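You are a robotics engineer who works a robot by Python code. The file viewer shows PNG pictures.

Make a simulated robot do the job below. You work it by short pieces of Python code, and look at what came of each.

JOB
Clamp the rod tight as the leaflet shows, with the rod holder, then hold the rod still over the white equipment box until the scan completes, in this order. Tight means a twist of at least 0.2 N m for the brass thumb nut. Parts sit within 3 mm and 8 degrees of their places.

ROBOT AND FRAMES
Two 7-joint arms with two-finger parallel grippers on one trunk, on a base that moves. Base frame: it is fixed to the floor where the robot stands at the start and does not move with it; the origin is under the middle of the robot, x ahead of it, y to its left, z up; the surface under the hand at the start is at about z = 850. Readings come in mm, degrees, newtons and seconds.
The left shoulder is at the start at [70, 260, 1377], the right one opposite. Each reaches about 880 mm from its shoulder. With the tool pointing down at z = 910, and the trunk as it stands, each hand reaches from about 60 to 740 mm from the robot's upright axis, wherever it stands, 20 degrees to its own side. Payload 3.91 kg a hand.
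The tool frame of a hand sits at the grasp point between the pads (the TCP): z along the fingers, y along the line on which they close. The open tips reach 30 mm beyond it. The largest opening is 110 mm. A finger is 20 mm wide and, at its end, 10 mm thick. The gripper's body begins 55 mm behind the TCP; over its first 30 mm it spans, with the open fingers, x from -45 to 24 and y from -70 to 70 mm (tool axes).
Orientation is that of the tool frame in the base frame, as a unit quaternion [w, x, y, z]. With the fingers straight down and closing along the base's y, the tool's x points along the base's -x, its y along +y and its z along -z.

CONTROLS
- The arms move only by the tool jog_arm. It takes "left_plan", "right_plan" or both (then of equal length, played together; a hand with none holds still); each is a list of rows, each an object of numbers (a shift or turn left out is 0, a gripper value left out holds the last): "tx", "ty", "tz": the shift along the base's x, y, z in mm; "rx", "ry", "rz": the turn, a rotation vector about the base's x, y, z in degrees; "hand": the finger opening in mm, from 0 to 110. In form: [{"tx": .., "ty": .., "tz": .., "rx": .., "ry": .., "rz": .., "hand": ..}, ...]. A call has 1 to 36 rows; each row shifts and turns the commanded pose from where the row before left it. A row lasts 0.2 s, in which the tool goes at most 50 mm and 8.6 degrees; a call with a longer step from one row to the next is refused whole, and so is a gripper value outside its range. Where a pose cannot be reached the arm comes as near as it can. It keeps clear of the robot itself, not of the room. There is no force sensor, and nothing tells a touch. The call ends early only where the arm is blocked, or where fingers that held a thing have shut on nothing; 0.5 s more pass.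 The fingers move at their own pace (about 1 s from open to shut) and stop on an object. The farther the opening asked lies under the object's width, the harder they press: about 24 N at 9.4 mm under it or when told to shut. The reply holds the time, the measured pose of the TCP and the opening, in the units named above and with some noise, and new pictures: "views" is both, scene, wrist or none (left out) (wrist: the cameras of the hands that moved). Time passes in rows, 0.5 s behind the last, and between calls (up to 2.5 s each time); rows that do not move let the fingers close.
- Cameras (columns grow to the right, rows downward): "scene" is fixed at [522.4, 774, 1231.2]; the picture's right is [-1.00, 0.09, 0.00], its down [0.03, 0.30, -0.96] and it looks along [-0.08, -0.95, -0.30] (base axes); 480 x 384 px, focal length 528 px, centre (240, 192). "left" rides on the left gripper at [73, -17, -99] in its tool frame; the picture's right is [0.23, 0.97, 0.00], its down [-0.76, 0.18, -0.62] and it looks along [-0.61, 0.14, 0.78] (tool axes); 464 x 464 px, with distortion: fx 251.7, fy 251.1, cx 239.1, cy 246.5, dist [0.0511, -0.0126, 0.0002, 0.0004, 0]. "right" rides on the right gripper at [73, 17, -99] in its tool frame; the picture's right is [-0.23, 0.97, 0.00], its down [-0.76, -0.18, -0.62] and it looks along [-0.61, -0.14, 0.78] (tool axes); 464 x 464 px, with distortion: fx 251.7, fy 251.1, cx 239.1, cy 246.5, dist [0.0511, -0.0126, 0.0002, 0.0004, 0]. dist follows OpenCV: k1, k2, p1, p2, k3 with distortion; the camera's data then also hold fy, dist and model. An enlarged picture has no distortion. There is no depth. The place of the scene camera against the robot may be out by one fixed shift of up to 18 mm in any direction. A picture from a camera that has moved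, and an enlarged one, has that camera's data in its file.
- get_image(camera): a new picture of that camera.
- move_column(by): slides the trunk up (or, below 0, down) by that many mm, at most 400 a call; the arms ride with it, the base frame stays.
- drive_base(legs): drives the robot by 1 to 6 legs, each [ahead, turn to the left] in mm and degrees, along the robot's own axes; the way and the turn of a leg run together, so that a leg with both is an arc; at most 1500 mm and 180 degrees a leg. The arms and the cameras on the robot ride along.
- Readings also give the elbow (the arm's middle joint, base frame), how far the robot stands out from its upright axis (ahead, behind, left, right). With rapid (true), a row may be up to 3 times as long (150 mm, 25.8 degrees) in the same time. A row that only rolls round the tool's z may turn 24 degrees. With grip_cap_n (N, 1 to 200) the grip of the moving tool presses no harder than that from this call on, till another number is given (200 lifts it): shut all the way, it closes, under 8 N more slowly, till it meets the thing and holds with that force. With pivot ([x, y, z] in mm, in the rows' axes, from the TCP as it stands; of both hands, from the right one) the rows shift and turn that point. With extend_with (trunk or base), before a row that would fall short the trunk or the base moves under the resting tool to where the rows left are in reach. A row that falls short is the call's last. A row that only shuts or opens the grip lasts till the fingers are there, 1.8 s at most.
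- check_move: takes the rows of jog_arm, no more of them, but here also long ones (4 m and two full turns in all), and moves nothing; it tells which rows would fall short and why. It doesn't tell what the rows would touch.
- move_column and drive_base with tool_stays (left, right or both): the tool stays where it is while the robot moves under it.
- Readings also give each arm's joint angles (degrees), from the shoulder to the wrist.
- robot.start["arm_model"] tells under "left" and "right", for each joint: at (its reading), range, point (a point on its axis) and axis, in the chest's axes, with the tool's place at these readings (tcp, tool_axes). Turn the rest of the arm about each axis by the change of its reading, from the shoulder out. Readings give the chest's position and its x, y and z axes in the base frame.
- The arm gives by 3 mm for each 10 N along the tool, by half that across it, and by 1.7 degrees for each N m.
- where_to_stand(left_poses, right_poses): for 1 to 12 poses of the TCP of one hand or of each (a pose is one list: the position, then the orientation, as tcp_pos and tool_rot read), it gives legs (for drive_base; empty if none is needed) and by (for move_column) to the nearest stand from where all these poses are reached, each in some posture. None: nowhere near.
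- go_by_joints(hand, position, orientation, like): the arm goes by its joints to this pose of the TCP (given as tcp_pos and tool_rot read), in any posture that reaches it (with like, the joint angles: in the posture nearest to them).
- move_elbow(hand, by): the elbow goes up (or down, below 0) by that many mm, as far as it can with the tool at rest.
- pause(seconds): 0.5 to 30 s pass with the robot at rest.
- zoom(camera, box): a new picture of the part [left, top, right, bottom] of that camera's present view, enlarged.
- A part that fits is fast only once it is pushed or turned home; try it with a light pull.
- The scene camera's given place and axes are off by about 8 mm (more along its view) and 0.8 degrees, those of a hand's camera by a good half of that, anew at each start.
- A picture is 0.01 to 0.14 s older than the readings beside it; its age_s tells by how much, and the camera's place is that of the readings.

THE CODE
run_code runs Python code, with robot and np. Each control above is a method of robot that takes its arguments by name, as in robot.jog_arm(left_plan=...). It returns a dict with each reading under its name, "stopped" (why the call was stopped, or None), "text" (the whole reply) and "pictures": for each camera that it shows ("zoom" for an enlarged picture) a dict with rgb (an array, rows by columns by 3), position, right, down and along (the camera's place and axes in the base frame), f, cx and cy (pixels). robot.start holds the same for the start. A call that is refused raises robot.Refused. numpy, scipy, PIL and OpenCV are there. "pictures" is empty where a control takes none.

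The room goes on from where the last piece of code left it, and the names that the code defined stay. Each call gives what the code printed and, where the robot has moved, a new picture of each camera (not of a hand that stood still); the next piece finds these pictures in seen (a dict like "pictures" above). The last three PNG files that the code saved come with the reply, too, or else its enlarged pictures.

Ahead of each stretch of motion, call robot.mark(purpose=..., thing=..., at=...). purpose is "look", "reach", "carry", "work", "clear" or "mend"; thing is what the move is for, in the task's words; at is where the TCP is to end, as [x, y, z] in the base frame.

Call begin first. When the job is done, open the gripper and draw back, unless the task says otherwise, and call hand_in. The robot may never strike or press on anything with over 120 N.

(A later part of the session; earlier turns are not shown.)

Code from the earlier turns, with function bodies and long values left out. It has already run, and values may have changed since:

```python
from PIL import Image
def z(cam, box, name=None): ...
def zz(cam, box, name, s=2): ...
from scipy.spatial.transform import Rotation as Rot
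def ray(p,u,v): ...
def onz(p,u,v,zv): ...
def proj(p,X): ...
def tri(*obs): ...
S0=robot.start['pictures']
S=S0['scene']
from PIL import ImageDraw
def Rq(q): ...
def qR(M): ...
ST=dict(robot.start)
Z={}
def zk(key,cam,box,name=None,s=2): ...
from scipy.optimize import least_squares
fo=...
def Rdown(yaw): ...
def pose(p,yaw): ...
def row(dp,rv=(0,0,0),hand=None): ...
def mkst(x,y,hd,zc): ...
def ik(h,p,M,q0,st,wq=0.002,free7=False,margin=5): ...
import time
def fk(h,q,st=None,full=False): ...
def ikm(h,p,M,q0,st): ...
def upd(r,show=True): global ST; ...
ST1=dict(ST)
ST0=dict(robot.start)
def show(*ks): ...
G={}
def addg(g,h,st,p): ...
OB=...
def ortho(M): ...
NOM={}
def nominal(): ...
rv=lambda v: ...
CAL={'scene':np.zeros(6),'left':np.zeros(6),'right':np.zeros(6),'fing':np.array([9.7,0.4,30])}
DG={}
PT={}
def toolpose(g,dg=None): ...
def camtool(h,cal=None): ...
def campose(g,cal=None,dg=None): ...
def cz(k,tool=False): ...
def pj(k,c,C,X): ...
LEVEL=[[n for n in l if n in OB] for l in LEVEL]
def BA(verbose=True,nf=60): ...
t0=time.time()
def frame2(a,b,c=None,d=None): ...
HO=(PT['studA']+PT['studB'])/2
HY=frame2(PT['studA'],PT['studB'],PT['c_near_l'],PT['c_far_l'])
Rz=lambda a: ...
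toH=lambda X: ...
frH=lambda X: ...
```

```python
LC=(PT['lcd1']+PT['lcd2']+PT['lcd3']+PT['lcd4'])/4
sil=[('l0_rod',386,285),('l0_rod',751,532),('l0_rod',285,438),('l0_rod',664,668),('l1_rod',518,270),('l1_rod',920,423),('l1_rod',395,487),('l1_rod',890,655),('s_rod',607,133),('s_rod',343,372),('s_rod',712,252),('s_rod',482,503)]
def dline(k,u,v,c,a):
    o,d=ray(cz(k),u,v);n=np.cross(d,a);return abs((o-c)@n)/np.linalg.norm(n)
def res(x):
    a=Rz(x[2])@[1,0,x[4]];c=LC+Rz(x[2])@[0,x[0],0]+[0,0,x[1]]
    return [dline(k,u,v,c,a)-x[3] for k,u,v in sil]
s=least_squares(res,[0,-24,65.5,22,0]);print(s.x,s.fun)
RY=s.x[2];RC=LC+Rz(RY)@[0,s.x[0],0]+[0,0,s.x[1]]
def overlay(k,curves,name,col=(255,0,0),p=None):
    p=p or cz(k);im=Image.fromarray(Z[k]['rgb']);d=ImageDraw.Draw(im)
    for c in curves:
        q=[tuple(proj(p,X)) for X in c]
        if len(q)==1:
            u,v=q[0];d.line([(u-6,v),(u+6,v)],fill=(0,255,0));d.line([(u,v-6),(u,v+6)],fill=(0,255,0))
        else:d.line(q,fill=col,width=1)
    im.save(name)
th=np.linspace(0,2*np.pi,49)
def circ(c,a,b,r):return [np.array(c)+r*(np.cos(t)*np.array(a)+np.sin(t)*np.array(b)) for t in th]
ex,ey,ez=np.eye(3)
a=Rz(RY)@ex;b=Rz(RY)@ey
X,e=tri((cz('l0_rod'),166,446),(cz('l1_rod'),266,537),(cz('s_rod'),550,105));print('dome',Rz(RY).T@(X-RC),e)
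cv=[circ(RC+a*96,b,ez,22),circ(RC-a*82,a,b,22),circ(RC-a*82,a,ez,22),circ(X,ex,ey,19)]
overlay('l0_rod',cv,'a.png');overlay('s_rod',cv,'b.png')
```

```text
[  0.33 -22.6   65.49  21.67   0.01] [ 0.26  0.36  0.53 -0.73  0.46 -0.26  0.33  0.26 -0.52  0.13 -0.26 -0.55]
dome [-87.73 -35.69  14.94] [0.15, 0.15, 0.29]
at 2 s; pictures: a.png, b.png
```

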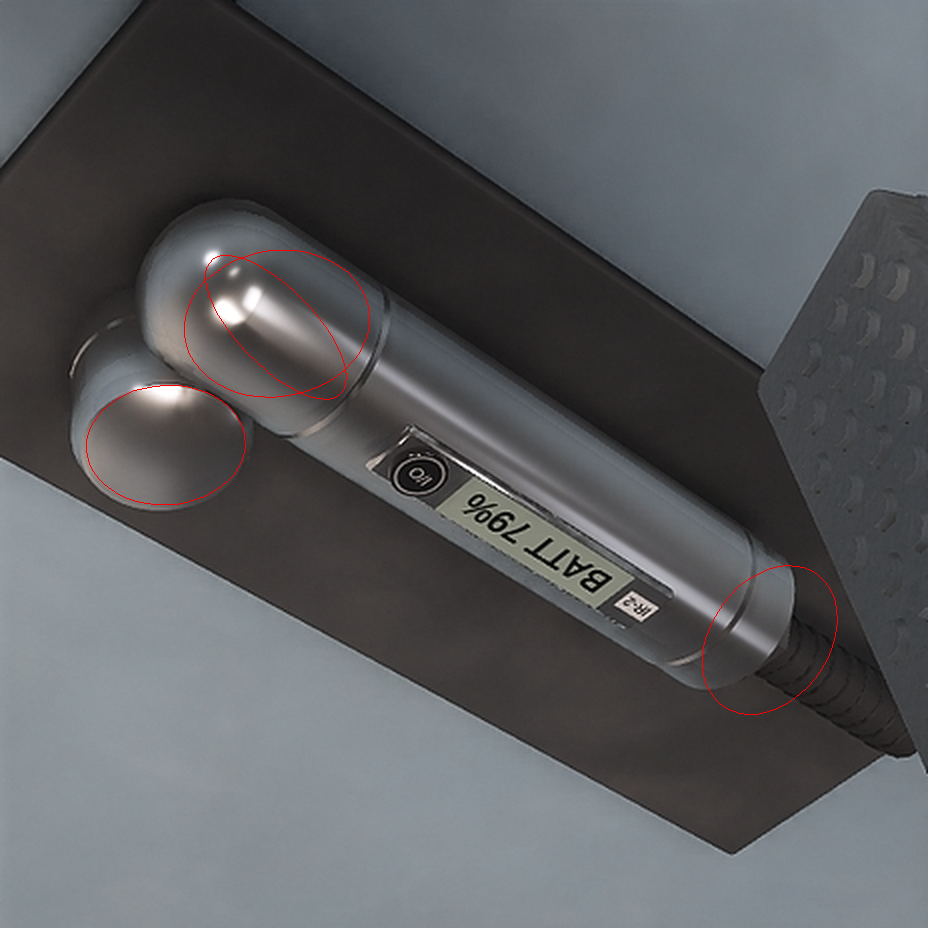

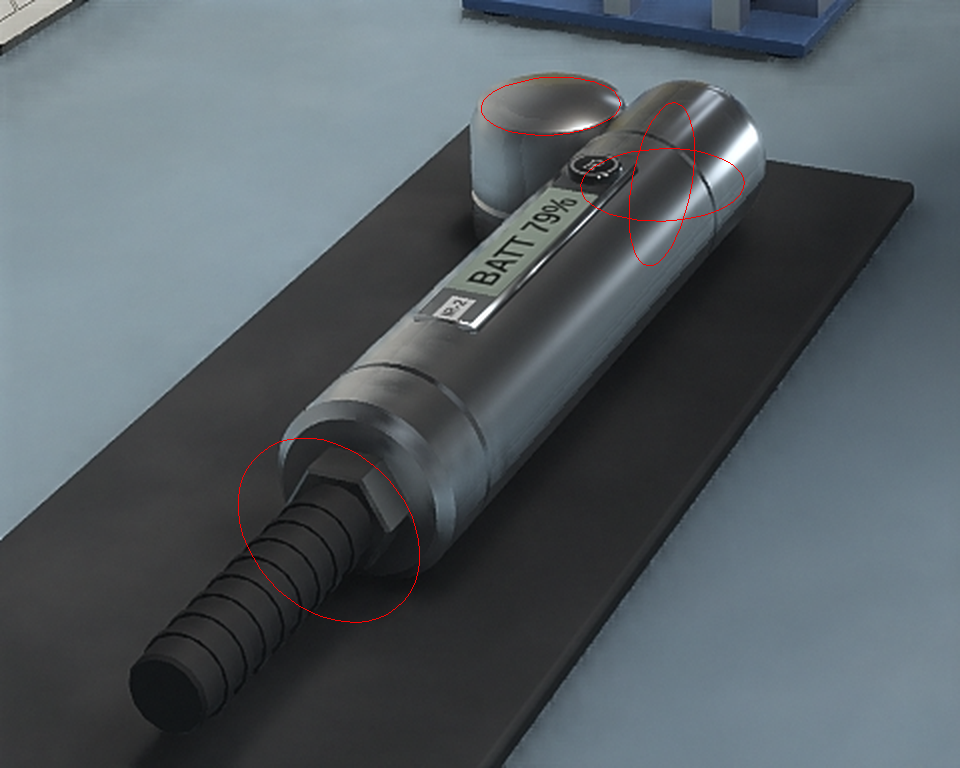

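```python
from scipy.spatial.transform import Slerp
from scipy.ndimage import gaussian_filter1d
def cur(h): return np.array(ST[h+'_tcp_pos'],float),Rq(ST[h+'_tool_rot'])
def yawof(M): return np.degrees(np.arctan2(-M[0,1],M[1,1]))
def plan(h,wps,vmax=42,wmax=8.0,hand=None,hand_from=0,blend=20,n=None,start=None,ramp=2):
    # wps: list of (pos, M or None); corners rounded; eased ends
    p,M=start or cur(h);P=[p];Ms=[M]
    for w in wps:P.append(np.array(w[0],float));Ms.append(Ms[-1] if w[1] is None else w[1])
    T=[0];RV=[np.zeros(3)]
    for i in range(1,len(P)):
        d=np.degrees(Rot.from_matrix(Ms[i]@Ms[i-1].T).as_rotvec())
        T.append(T[-1]+max(np.linalg.norm(P[i]-P[i-1])/vmax,np.linalg.norm(d)/wmax,1e-3))
    T=np.array(T);P=np.array(P);sl=Slerp(T,Rot.from_matrix(Ms))
    lin=lambda t:np.array([np.interp(t,T,P[:,j]) for j in range(3)])
    def pos(t):
        for i in range(1,len(T)-1):
            b=min(blend/vmax,(T[i]-T[i-1])/2,(T[i+1]-T[i])/2)
            if abs(t-T[i])<b:
                s=(t-T[i]+b)/(2*b);return (1-s)**2*lin(T[i]-b)+2*s*(1-s)*P[i]+s*s*lin(T[i]+b)
        return lin(t)
    def prof(N):
        k=np.arange(N);return np.minimum(1,np.minimum(k+1,N-k)/(ramp+1))
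    N=1
    while prof(N).sum()<T[-1]:N+=1
    N=max(N,n or 0);w=prof(N);ts=np.minimum(np.r_[0,np.cumsum(w)/w.sum()*T[-1]],T[-1])
    out=[]
    for i in range(N):
        d=np.degrees((sl(ts[i+1])*sl(ts[i]).inv()).as_rotvec())
        out.append(row(pos(ts[i+1])-pos(ts[i]),d,hand if i>=hand_from else None))
    return out
def brief(h):
    p,M=cur(h);print(h,'t',ST['time'],'pos',p,'yaw %.2f'%yawof(M),'tilt',np.degrees(M[:2,2]),'w',ST[h+'_gripper_width'],'q',ST[h+'_joint angles'],'chest',ST['chest position'],'stopped',ST['stopped'])
def go(h,rows,check=True,**kw):
    if check:
        c=robot.check_move(**{h+'_plan':rows})
        if 'every row is in reach' not in c['text']: print(c['text']);raise RuntimeError('not in reach')
    r=upd(robot.jog_arm(**{h+'_plan':rows},**kw),False);brief(h)
    if r['stopped']:print(r['text'])
    return r
GR=RC-a*20;GR[2]=895
robot.mark(purpose='reach',thing='rod',at=GR.tolist())
r=go('left',plan('left',[((478,20,1115),Rdown(22))],hand=80))
```

```text
left t 4.0 pos [ 476.7   23.2 1114.3] yaw 22.01 tilt [ 0.27 -0.18] w 80.0 q [112.0, 16.9, -119.7, 143.3, -59.7, -4.8, -108.8] chest [107.3, -18.4, 1376.1] stopped None
at 4 s; pictures: scene, left
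```

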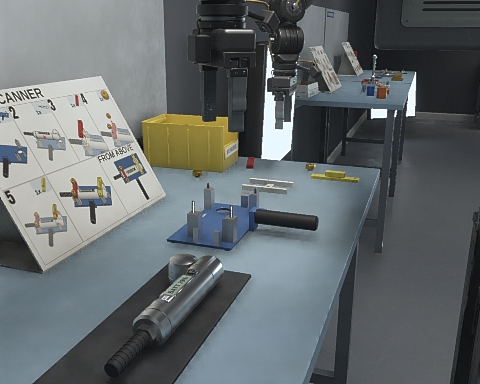

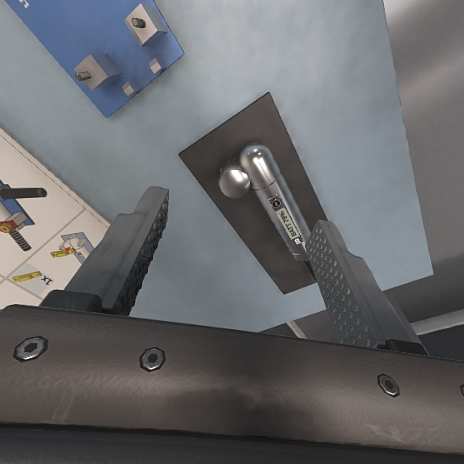

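```python
def newg(g,h):
    p=robot.get_image(camera=h)['pictures'][h];addg(g,h,ST,p);G[g]['pic']=p;return p
def zat(key,X,size=80,name=None):
    g=key.split('_')[0]
    if g[0]=='s':cam='scene';p=dict(S);W,H=480,384;sy=size*0.8
    else:cam=G[g]['h'];p=dict(S0[cam]);W=H=464;sy=size
    c,C=campose(g);p.update(position=c,right=C[:,0],down=C[:,1],along=C[:,2]);u,v=proj(p,X)
    l=int(np.clip(u-size/2,0,W-size));t=int(np.clip(v-sy/2,0,H-sy))
    return zk(key,cam,[l,t,l+size,t+int(sy)],name)
newg('l2','left')
zat('l2_st',HO+[0,0,900],120);zat('l2_rod',RC-a*20,140)
overlay('l2_st',[[PT[n]] for n in['studA','studB','c_near_l','c_far_l','postA_tl','postA_tr','postB_fr','postB_fl']],'a.png')
cv=[circ(RC+a*82.3,b,ez,19),circ(RC+a*79.3,b,ez,22),circ(RC-a*95.7,a,b,22)]+[[PT[n]] for n in['btn','lcd1','lcd2','lcd3','lcd4']]
overlay('l2_rod',cv,'b.png');overlay('s_rod',cv,'c.png')
```

```text
at 4 s; pictures: a.png, b.png, c.png
```

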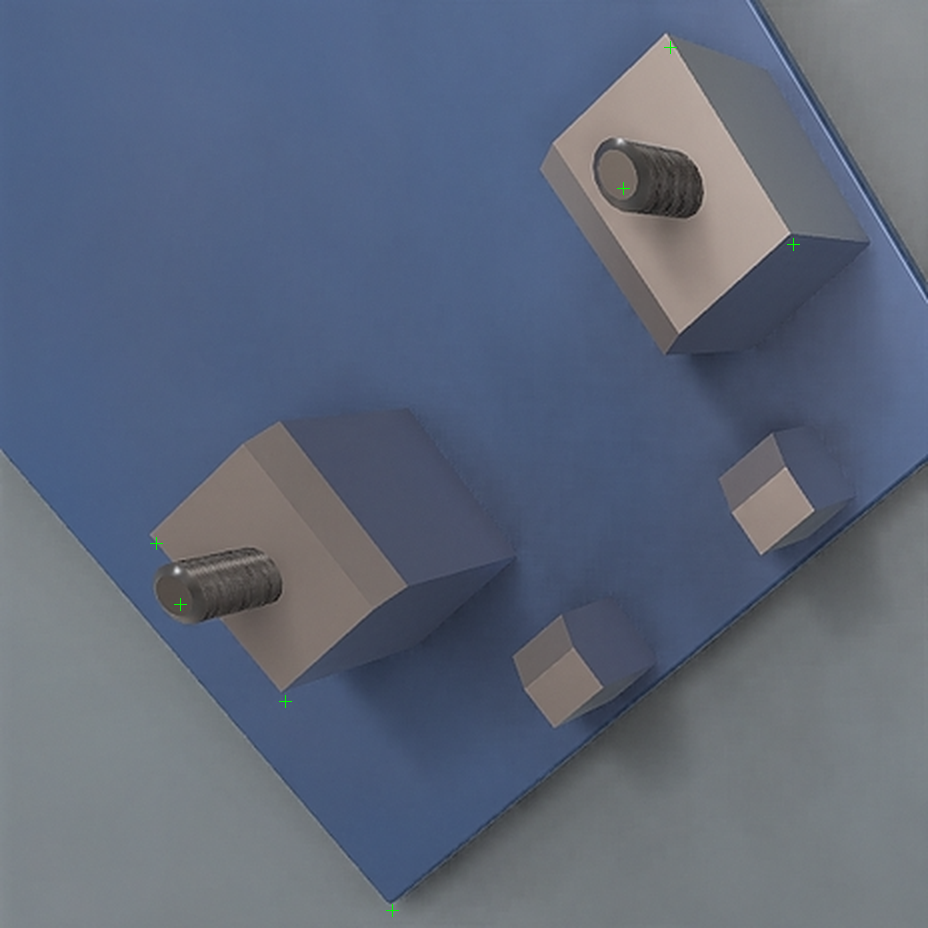

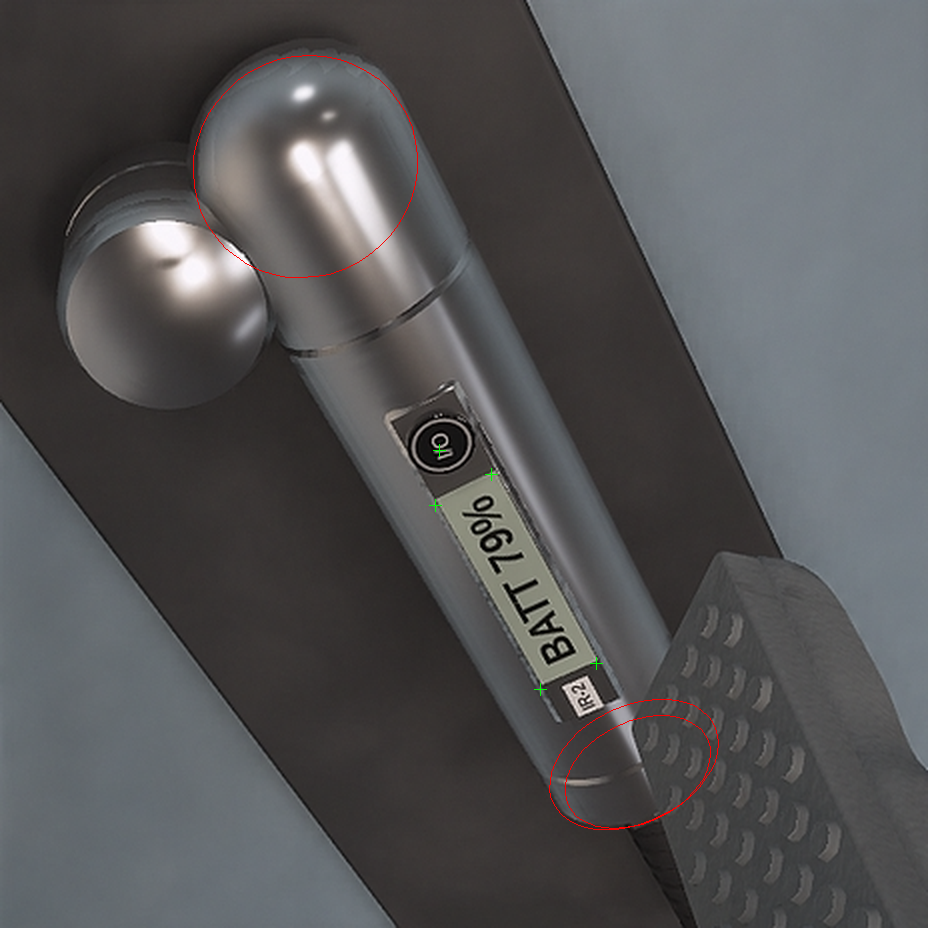

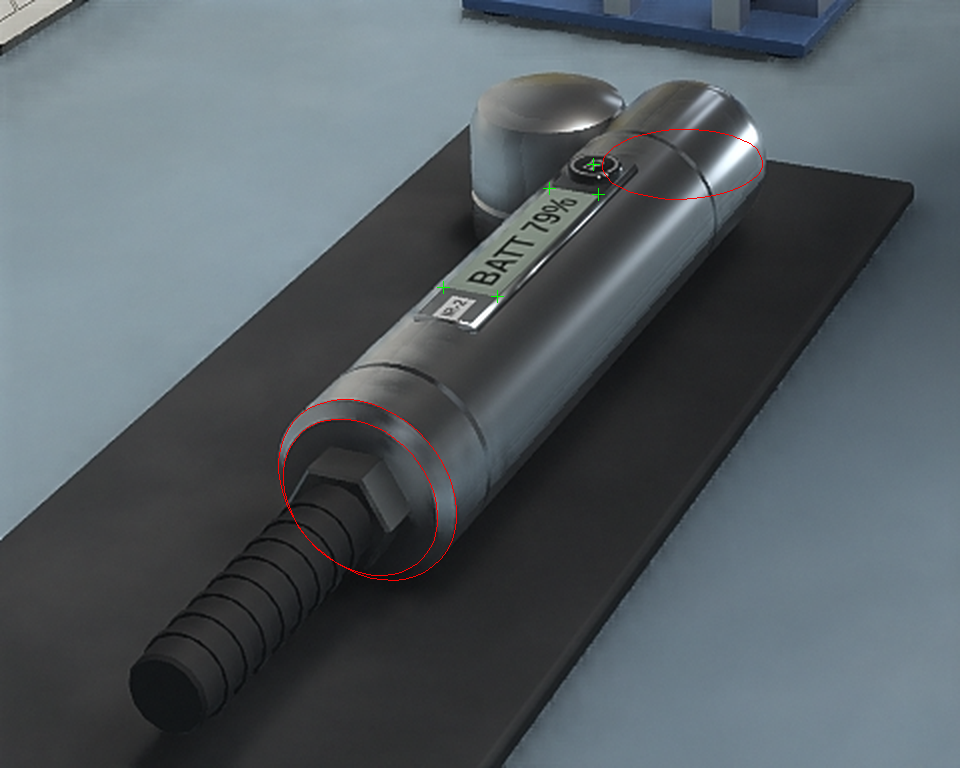

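```python
def addobs(k,**d):
    for n,(u,v) in d.items(): OB.setdefault(n,[]).append((k,u,v))
addobs('l2_st',studA=(618,175),studB=(174,595),c_far_l=(390,902),postA_tl=(791,234),postA_tr=(667,34),postB_fr=(150,535),postB_fl=(281,692))
addobs('l2_rod',btn=(441,446),lcd1=(436,500),lcd2=(495,470),lcd3=(599,660),lcd4=(541,686))
nominal();BA(False)
LC=(PT['lcd1']+PT['lcd2']+PT['lcd3']+PT['lcd4'])/4;RY=frame2(PT['lcd1'],PT['lcd4'],PT['lcd2'],PT['lcd3']);a=Rz(RY)@ex;b=Rz(RY)@ey
RC=LC+[0,0,-23];GR=RC-a*20;GR[2]=895;print(LC,RY,GR)
rows=plan('left',[(GR+[0,0,75],Rdown(RY)),(GR,None)],vmax=32,blend=35)
r=go('left',rows)
```

```text
chi2 97.13965694925301 162 5
scene [-11.21  -6.78 -15.4   -0.05   0.34   0.42] sd [1.45 2.72 1.59 0.06 0.06 0.06]
left [ 0.07 -2.6  10.54 -0.41  0.15  0.13] sd [0.54 0.31 0.8  0.09 0.11 0.07]
right [ 2.43  2.94  5.44 -0.02  0.03 -0.41] sd [0.64 0.56 0.86 0.16 0.18 0.1 ]
fing [ 9.71  0.47 30.  ] sd [0.08 0.36 0.01]
l0 [-0.24 -0.61  0.72 -0.01  0.02  0.12]
l1 [ 0.64  0.33 -0.07 -0.01  0.06 -0.01]
l2 [ 0.29  0.2  -0.43  0.04 -0.06 -0.03]
r0 [-0.46 -0.13  0.13 -0.02 -0.02  0.02]
r1 [-0.18  0.24 -0.29  0.03  0.01 -0.03]
[539.39 149.66 900.93] 65.47435469540156 [531.09 131.46 895.  ]
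left t 6.6 pos [532.6 128.1 895.6] yaw 65.25 tilt [-0.28  0.23] w 80.0 q [75.5, 40.1, -123.1, 117.7, -55.6, -28.3, -113.2] chest [108.9, -18.1, 1376.9] stopped None
at 7 s; pictures: scene, left
```

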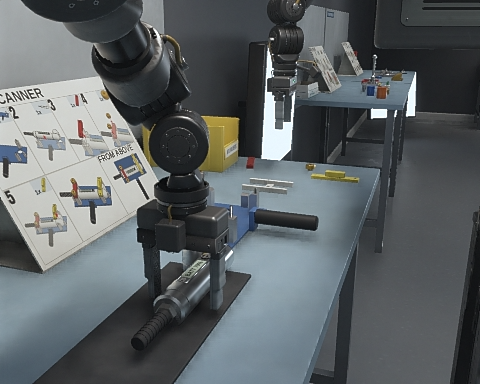

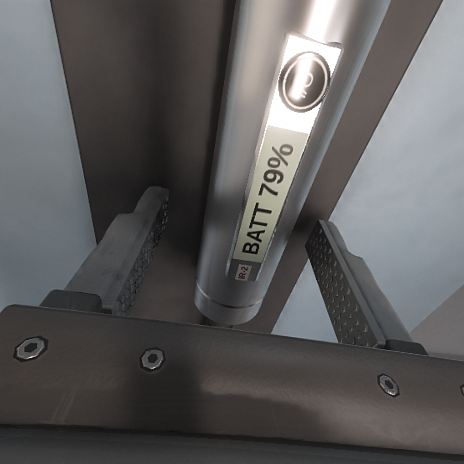

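```python
newg('l3','left')
zk('l3_rod','left',[150,40,390,280])
overlay('l3_rod',[[PT[n]] for n in['btn','lcd1','lcd2','lcd3','lcd4']],'a.png')
zk('s_g3','scene',[120,235,240,331])
t,M=toolpose('l3')
def fingers(t,M,w):
    return [[t+M@np.array([x,s*(w/2+.4),zz_]) for x,zz_ in[(9.7,-30),(9.7,30),(-9.7,30),(-9.7,-30)]] for s in(1,-1)]
overlay('s_g3',fingers(t,M,80),'b.png')
```

```text
at 7 s; pictures: a.png, b.png
```

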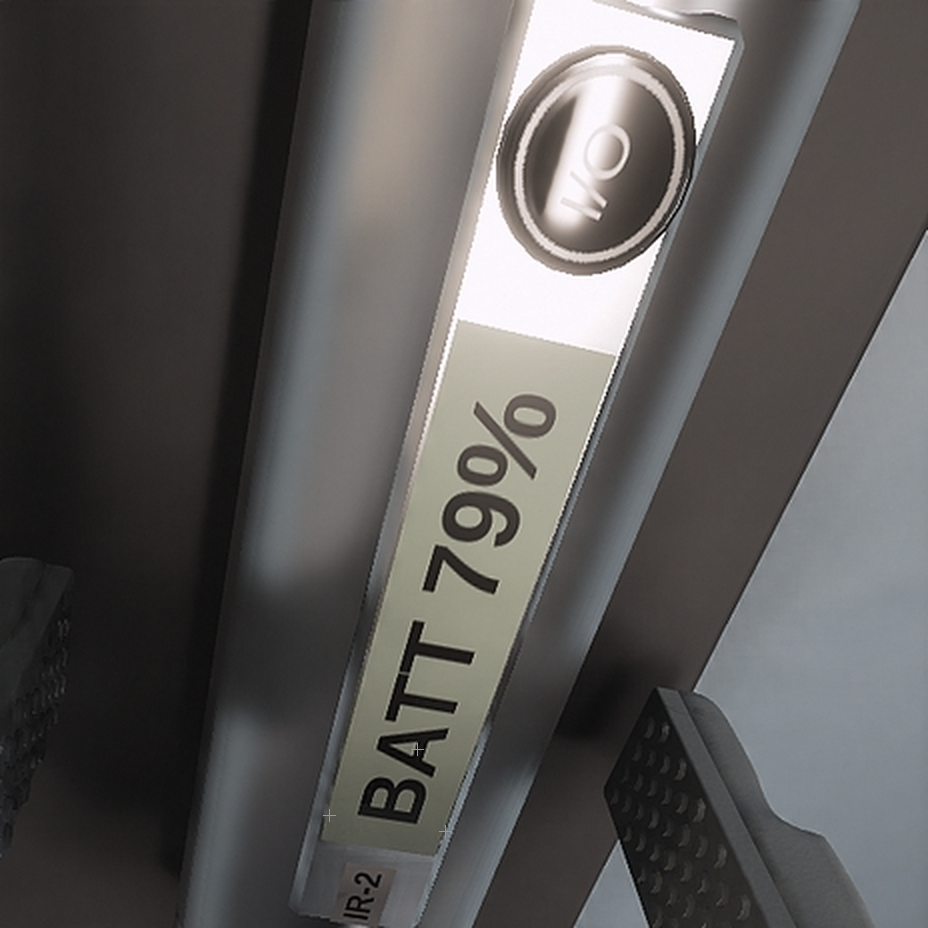

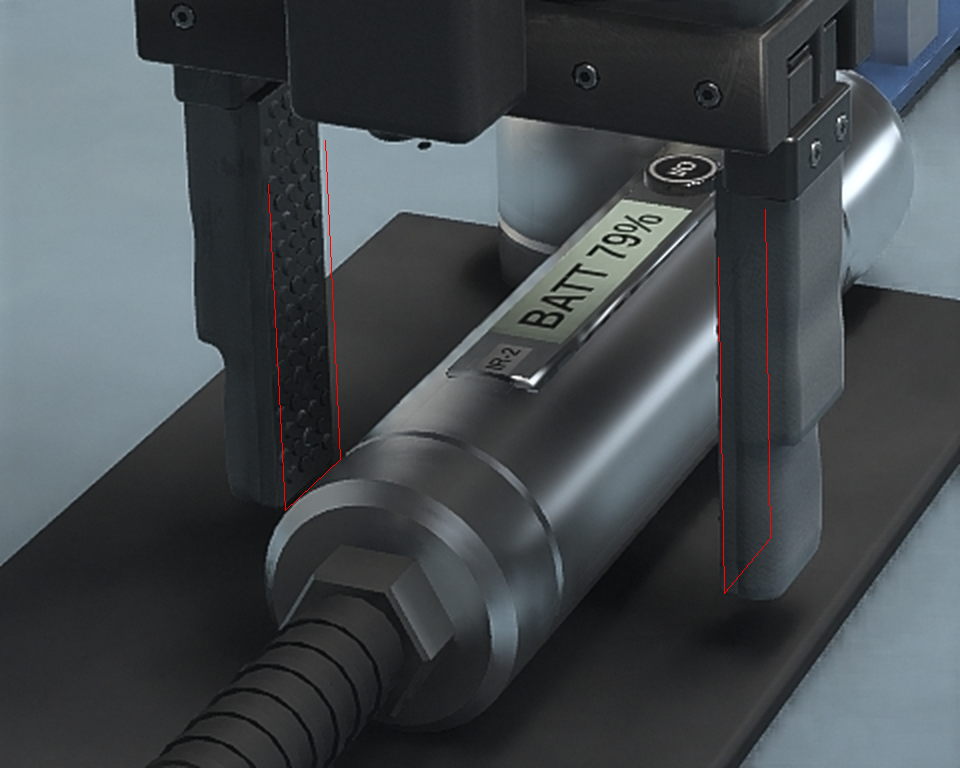

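```python
print([proj(cz('l3_rod'),PT[n]) for n in['btn','lcd1','lcd2','lcd3','lcd4']])
addobs('l3_rod',btn=(598,166),lcd1=(458,319),lcd2=(614,355),lcd3=(433,856),lcd4=(322,839))
nominal();BA(False)
t,M=toolpose('l3')
LC=(PT['lcd1']+PT['lcd2']+PT['lcd3']+PT['lcd4'])/4;RY=frame2(PT['lcd1'],PT['lcd4'],PT['lcd2'],PT['lcd3'])
print(LC,RY,M.T@(LC-t),yawof(M))
```

```text
[array([417.1 , 749.25]), array([329.19, 815.71]), array([445.88, 831.38]), array([ 339.81, 1114.28]), array([ 246.33, 1104.45])]
   res studA s_h [-3.13  1.28]
   res studA l1_st [ 5.27 -4.57]
   res studB l0_st [-1.06  6.91]
   res studB l1_st [ 3.14 -1.27]
   res pinB l0_pin [ 3.42 -0.78]
   res pinB l1_pin [-5.7  -0.21]
   res c_near_l l1_st [0.05 4.08]
   res c_far_l s_h [ 7.74 -0.55]
   res c_far_l l1_st [-3.07  4.41]
   res hole s_h [ 4.24 -0.75]
   res postA_tr l0_st [-3.16 -3.45]
   res postA_tr l2_st [-0.85  4.14]
   res postB_fr l2_st [ 3.33 -1.3 ]
   res ppA_nr l1_pin [0.63 3.78]
   res ppA_nr s_h [ 3.91 -0.99]
   res ppA_nl s_h [4.17 1.9 ]
   res ppB_fl l1_pin [-3.71 -0.74]
   res ppB_fr l1_pin [-5.32 -1.02]
   res btn l2_rod [-0.79 -3.65]
   res btn l3_rod [-59.27   1.3 ]
   res lcd1 l0_rod [-3.19  0.12]
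   res lcd1 l3_rod [-54.56   1.42]
   res lcd2 s_rod [-4.64 -0.97]
   res lcd2 l3_rod [-49.52   0.99]
   res lcd3 l1_rod [-3.26 -1.28]
   res lcd3 l3_rod [-33.11   1.91]
   res lcd4 s_rod [3.26 1.09]
   res lcd4 l0_rod [-3.32  0.21]
   res lcd4 l3_rod [-41.51   0.6 ]
   res n1 l1_n1 [ 7.94 -3.28]
   res H2 l1_H [-8.72 14.62]
   fing l0_f1 [-2.64 -5.01]
   fing l0_f1 [ 0.59 -4.4 ]
   fing l0_f2 [ 1.87 -3.01]
   fing l0_f2 [7.48 9.28]
   fing r0_f2 [-2.65  4.71]
chi2 2468.2889330447492 172 7
scene [-27.54 -70.97 -26.39  -0.11   0.26   0.63] sd [1.02 1.86 1.44 0.06 0.07 0.06]
left [-7.29  3.83 14.47  1.42  1.92  1.07] sd [0.49 0.28 0.72 0.09 0.11 0.06]
right [-1.55  1.85 12.24  0.01 -0.02 -0.45] sd [0.62 0.56 0.75 0.17 0.19 0.1 ]
fing [ 9.12 -2.65 30.  ] sd [0.07 0.32 0.01]
l0 [ 5.32 -6.23 -3.23  0.02 -0.43 -0.11]
l1 [ 1.32 -1.22  0.22 -0.41 -0.16  0.3 ]
l2 [-4.05 -8.41 -6.3  -0.36  0.48  0.11]
l3 [ 2.8  16.54  5.87 -0.1   0.05 -0.11]
r0 [-4.85 -2.95  1.83 -0.16  0.06  0.02]
r1 [-0.43  2.52  1.71  0.05 -0.04  0.07]
[524.04 119.91 908.14] 64.98953366776041 [26.49 -1.37 -5.96] 65.1467112816961
at 7 s; pictures: none, as the robot has not moved
```

```python
for n in OB: OB[n]=[o for o in OB[n] if o[0]!='l3_rod']
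DG.pop('l3');BA(False);BA(False)
LC0=(PT['lcd1']+PT['lcd2']+PT['lcd3']+PT['lcd4'])/4;RY0=frame2(PT['lcd1'],PT['lcd4'],PT['lcd2'],PT['lcd3'])
RODM={n:Rz(RY0).T@(PT[n]-LC0)+[0,0,23] for n in['btn','lcd1','lcd2','lcd3','lcd4']};print(RODM)
def fitbody(model,obs,x0,tool=False,prior=None):
    ps={k:cz(k,tool and k[0]!='s') for k,_ in obs}
    x0=np.array(x0,float)
    def res(x):
        M=rv([x[3],x[4],0])@Rz(x[5]) if not tool else np.diag([-1.,1,-1])@rv([x[3],x[4],0])@Rz(x[5])
        o=[proj(ps[k],x[:3]+M@model[n])-uv for k,d in obs for n,uv in d.items()]
        if prior is not None:o.append((x-x0)/prior)
        return np.concatenate(o)
    s=least_squares(res,x0);print('fit',s.x,'res',s.fun);return s.x
x=fitbody(RODM,[('l3_rod',dict(btn=(598,166),lcd1=(458,319),lcd2=(614,355),lcd3=(433,856),lcd4=(322,839))),('s_g3',dict(btn=(682,169),lcd1=(624,200),lcd2=(692,209),lcd3=(562,346),lcd4=(489,332)))],[*LC0[:2],878,0,0,RY0])
print(LC0,RY0,M.T@(x[:3]-t))
zk('s_h3','scene',[160,175,270,263]);overlay('s_h3',[[PT[n]] for n in['studA','studB','pinA','pinB','c_near_l','hole']],'a.png')
```

```text
chi2 97.12183163508371 162 4
scene [-11.19  -6.79 -15.4   -0.05   0.34   0.42] sd [1.45 2.72 1.59 0.06 0.06 0.06]
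left [ 0.06 -2.6  10.54 -0.41  0.15  0.13] sd [0.54 0.31 0.8  0.09 0.11 0.07]
right [ 2.43  2.94  5.44 -0.02  0.03 -0.41] sd [0.64 0.56 0.86 0.16 0.18 0.1 ]
fing [ 9.71  0.47 30.  ] sd [0.08 0.36 0.01]
l0 [-0.25 -0.61  0.72 -0.01  0.02  0.12]
l1 [ 0.64  0.33 -0.08 -0.01  0.06 -0.01]
l2 [ 0.29  0.2  -0.43  0.04 -0.06 -0.03]
r0 [-0.46 -0.13  0.13 -0.02 -0.02  0.02]
r1 [-0.18  0.24 -0.29  0.03  0.01 -0.03]
chi2 97.12147154681914 162 0
scene [-11.19  -6.79 -15.4   -0.05   0.34   0.42] sd [1.45 2.72 1.59 0.06 0.06 0.06]
left [ 0.06 -2.6  10.54 -0.41  0.15  0.13] sd [0.54 0.31 0.8  0.09 0.11 0.07]
right [ 2.43  2.94  5.44 -0.02  0.03 -0.41] sd [0.64 0.56 0.86 0.16 0.18 0.1 ]
fing [ 9.71  0.47 30.  ] sd [0.08 0.36 0.01]
l0 [-0.25 -0.61  0.72 -0.01  0.02  0.12]
l1 [ 0.64  0.33 -0.08 -0.01  0.06 -0.01]
l2 [ 0.29  0.2  -0.43  0.04 -0.06 -0.03]
r0 [-0.46 -0.13  0.13 -0.02 -0.02  0.02]
r1 [-0.18  0.24 -0.29  0.03  0.01 -0.03]
{'btn': array([-39.95,  -0.06,  24.92]), 'lcd1': array([-27.62,  -6.63,  22.83]), 'lcd2': array([-28.29,   6.63,  23.01]), 'lcd3': array([27.75,  6.9 , 23.11]), 'lcd4': array([28.17, -6.9 , 23.06])}
fit [518.39 102.07 877.68  -0.39   0.4   66.08] res [-1.94  0.95 -3.2   3.32  2.47 -3.62  1.04 -0.31 -6.28  0.74  4.45 -1.15
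  1.75  0.76  3.89 -0.22  4.28 -1.18  0.46  1.7 ]
[539.4  149.65 900.93] 65.4737841005915 [45.03 -3.93 24.49]
at 7 s; pictures: a.png
```

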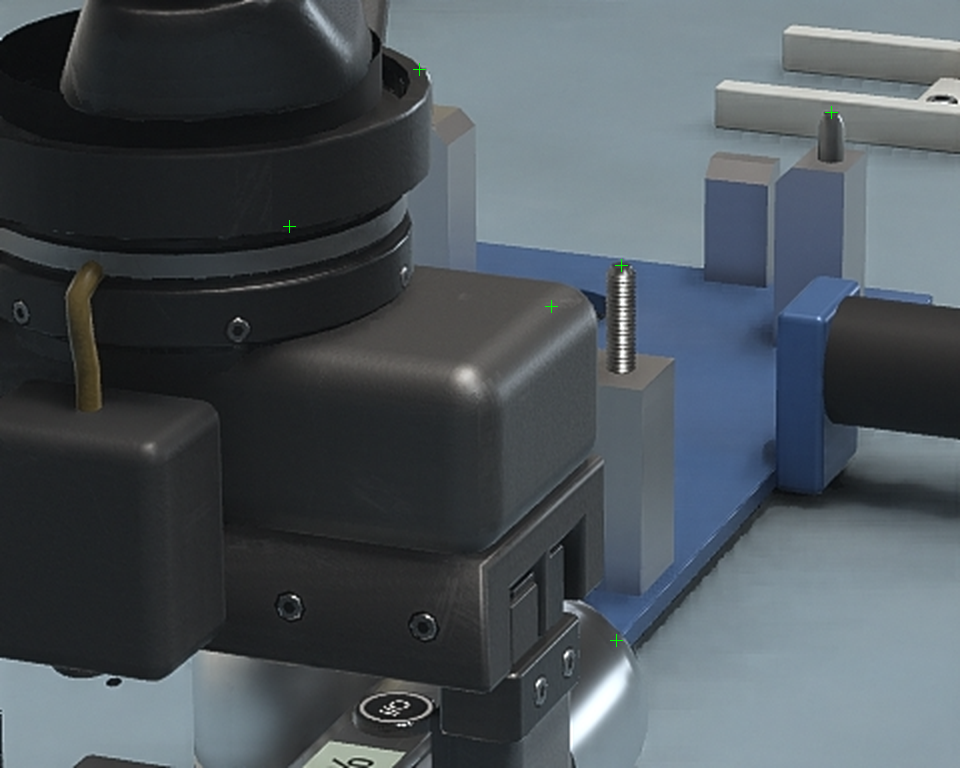

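```python
RY=65.9;a=Rz(RY)@ex;b=Rz(RY)@ey
GR=x[:3]-a*20;GR[2]=895.5
robot.mark(purpose='reach',thing='rod',at=GR.tolist())
t,M=toolpose('l3')
rows=plan('left',[(GR,Rdown(RY))],vmax=25,start=(t,M),ramp=1)+[row((0,0,0),hand=0)]
r=go('left',rows)
newg('l4','left');zk('l4_rod','left',[200,195,320,315],'a.png');zk('s_g4','scene',[120,235,240,331],'b.png')
```

```text
left t 8.7 pos [512.5  84.3 893.9] yaw 65.92 tilt [ 0.35 -0.32] w 43.5 q [74.0, 32.4, -121.6, 118.1, -58.8, -30.5, -103.6] chest [108.8, -17.9, 1376.9] stopped None
at 9 s; pictures: scene, left, a.png, b.png
```

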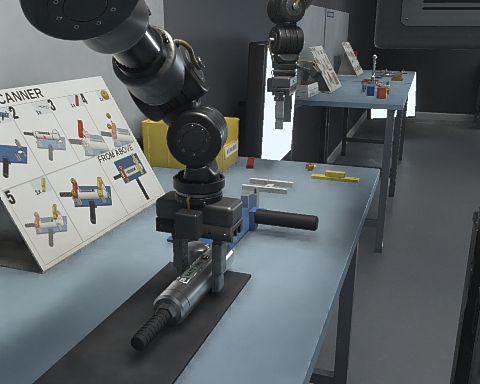

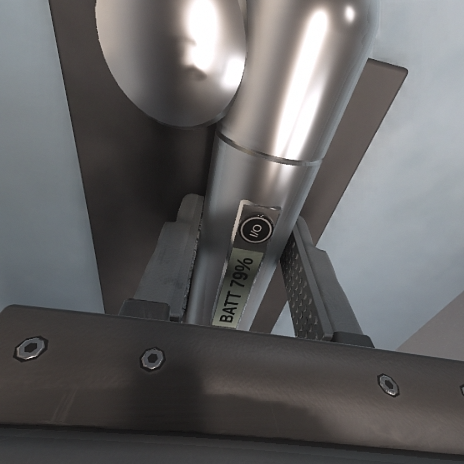

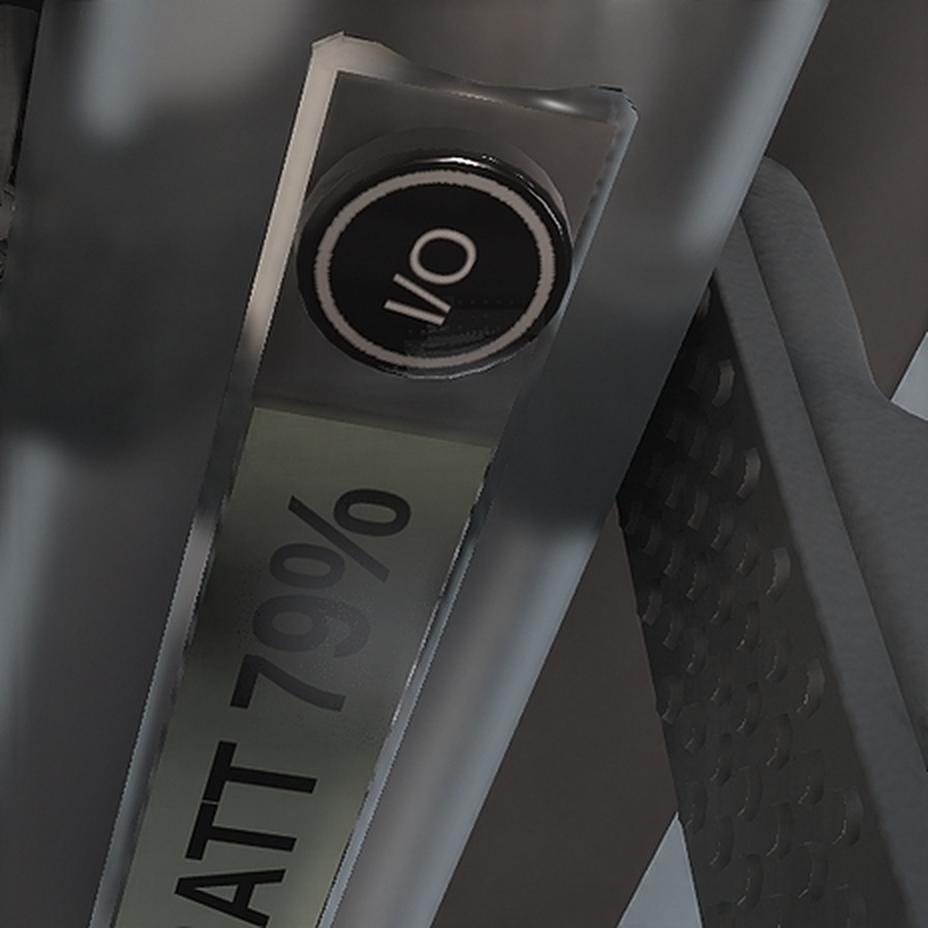

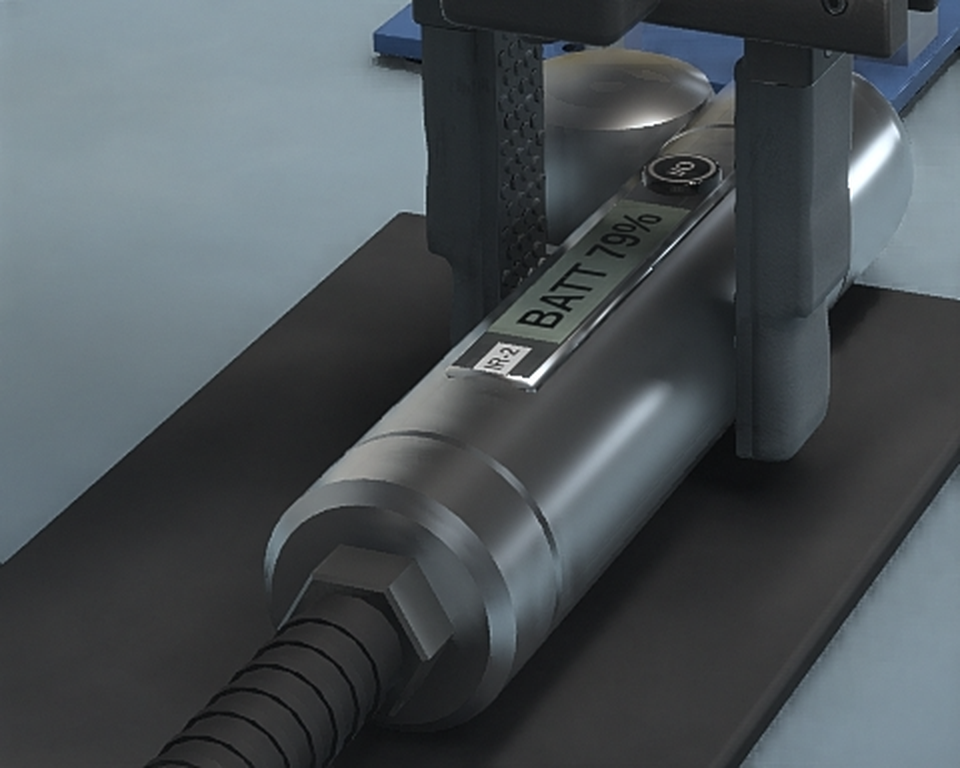

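```python
HO=(PT['studA']+PT['studB'])/2;HO[2]=0
HY=frame2(PT['studA'],PT['studB'],PT['c_near_l'],PT['c_far_l']);print(HO,HY)
HM={n:toH(PT[n]) for n in['studA','studB','pinA','pinB','c_near_l','c_far_l','hole','postA_tl','postA_tr','postB_fl','postB_fr','ppA_nr','ppA_nl','ppB_fl','ppB_fr']}
xt=fitbody(RODM,[('l4_rod',dict(btn=(434,273),lcd1=(254,407),lcd2=(493,449)))],[-20,0,17,0,0,0],tool=True,prior=[3,.5,1,.5,.5,.3])
t,M=toolpose('l4');print(t,M.T@(x[:3]-t))
T=frH([0,-81.3,896])
robot.mark(purpose='carry',thing='rod',at=T.tolist())
rows=plan('left',[(t+[0,0,100],None),(T+[0,0,100],Rdown(HY+90)),(T+[0,0,60],None)],vmax=34,blend=45,start=(t,M))
r=go('left',rows)
newg('l5','left');zk('l5_all','left',[0,0,464,464],'a.png');zk('s_g5','scene',[140,150,290,270],'b.png');zk('l5_rod','left',[200,195,320,315],'c.png')
```

```text
[ 488.05 -112.55    0.  ] -23.67186176868814
fit [-19.43   0.08  16.44   1.18   0.18  -0.38] res [ 0.36 -0.06 -0.16  1.71 -0.25 -1.69  0.19  0.16 -0.56  2.35  0.37 -1.26]
[511.24  84.19 895.02] [-19.29   0.87  17.29]
left t 12.1 pos [ 457.6 -187.6  955.4] yaw 66.43 tilt [ 0.22 -0.13] w 43.5 q [82.4, -10.0, -114.3, 94.1, -67.6, -9.3, -80.1] chest [108.6, -19.0, 1375.1] stopped None
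at 12 s; pictures: scene, left, a.png, b.png, c.png
```

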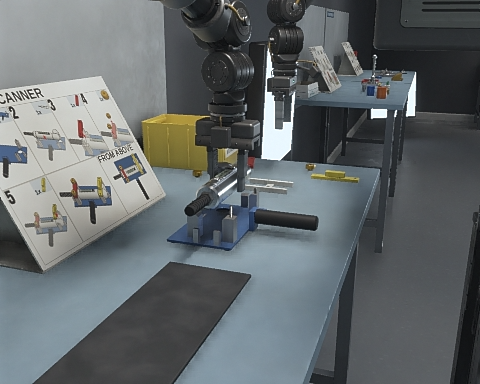

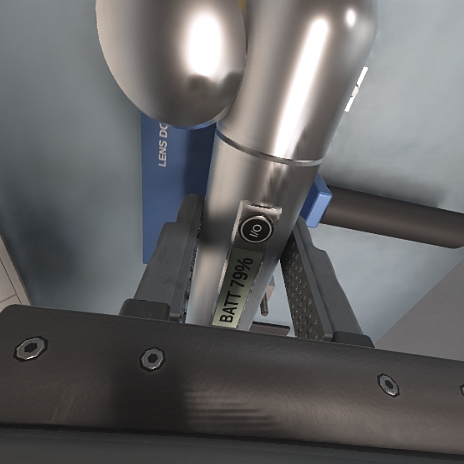

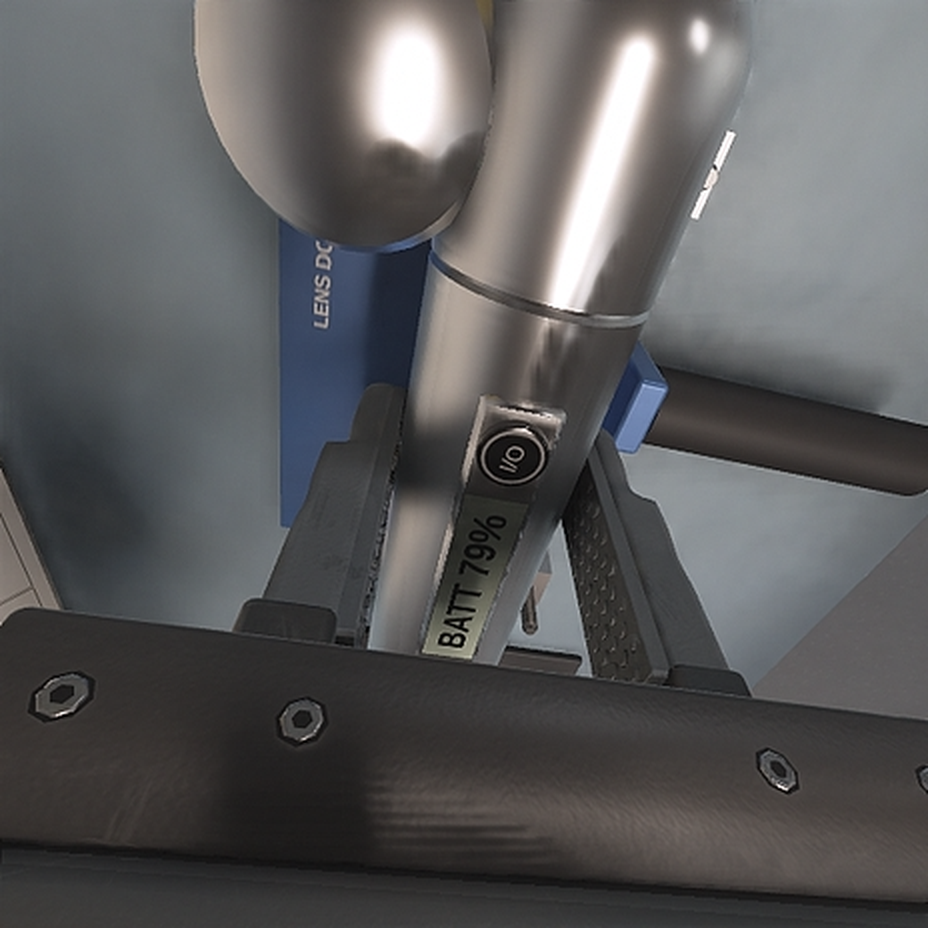

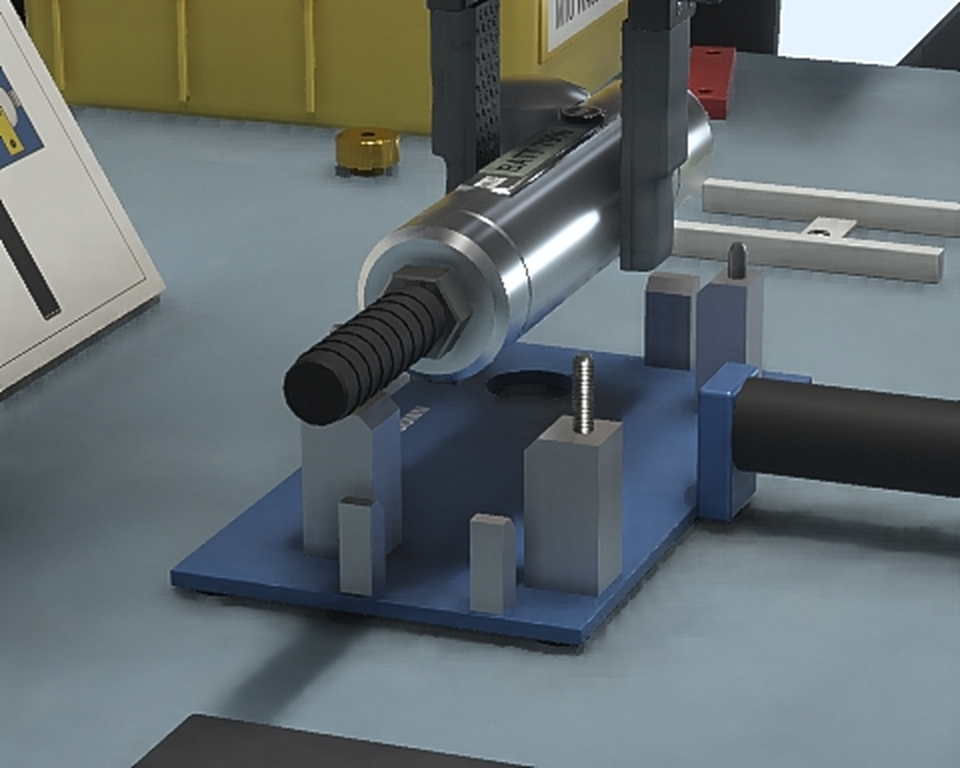

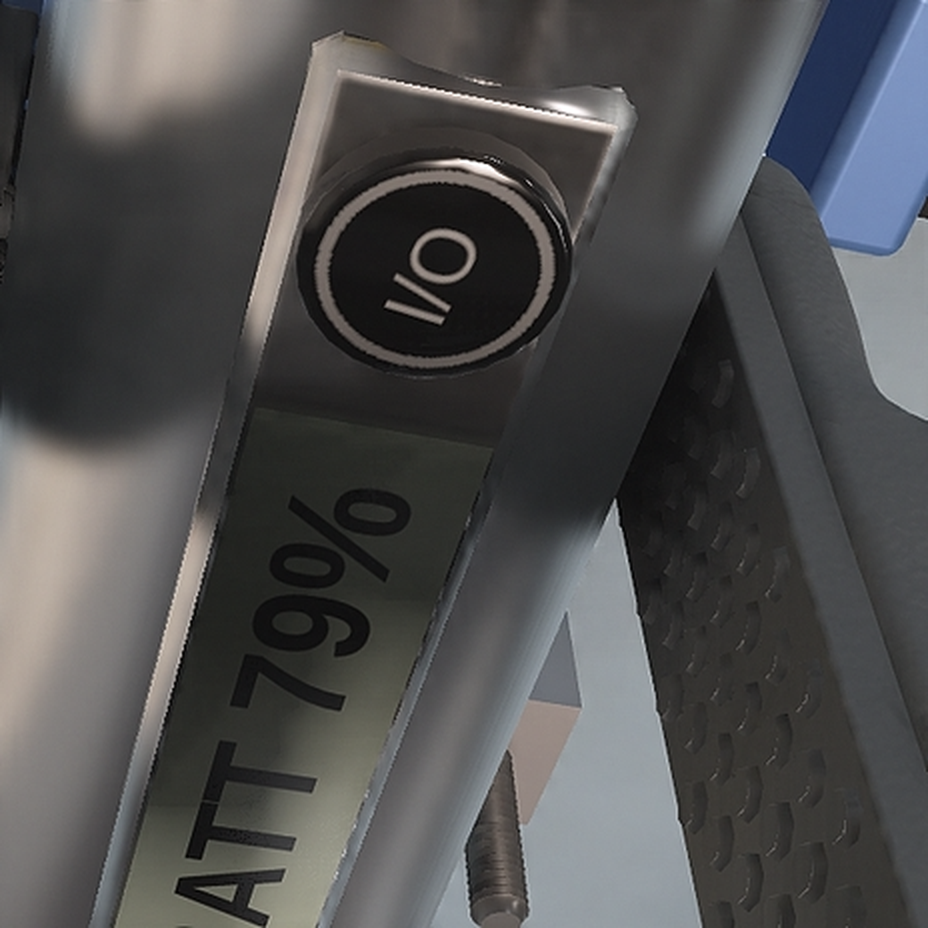

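```python
zat('l5_a',PT['ppA_nl'],80);zat('l5_b',PT['c_far_l'],80);zat('l5_c',PT['studA'],80)
for k,n in zip(['l5_a','l5_b','l5_c'],'abc'):overlay(k,[[PT[m]] for m in HM],n+'.png')
t,M=toolpose('l5');print(toH(t),yawof(M)-HY)
```

```text
[  1.24 -81.59 955.12] 90.07587163404779
at 12 s; pictures: a.png, b.png, c.png
```

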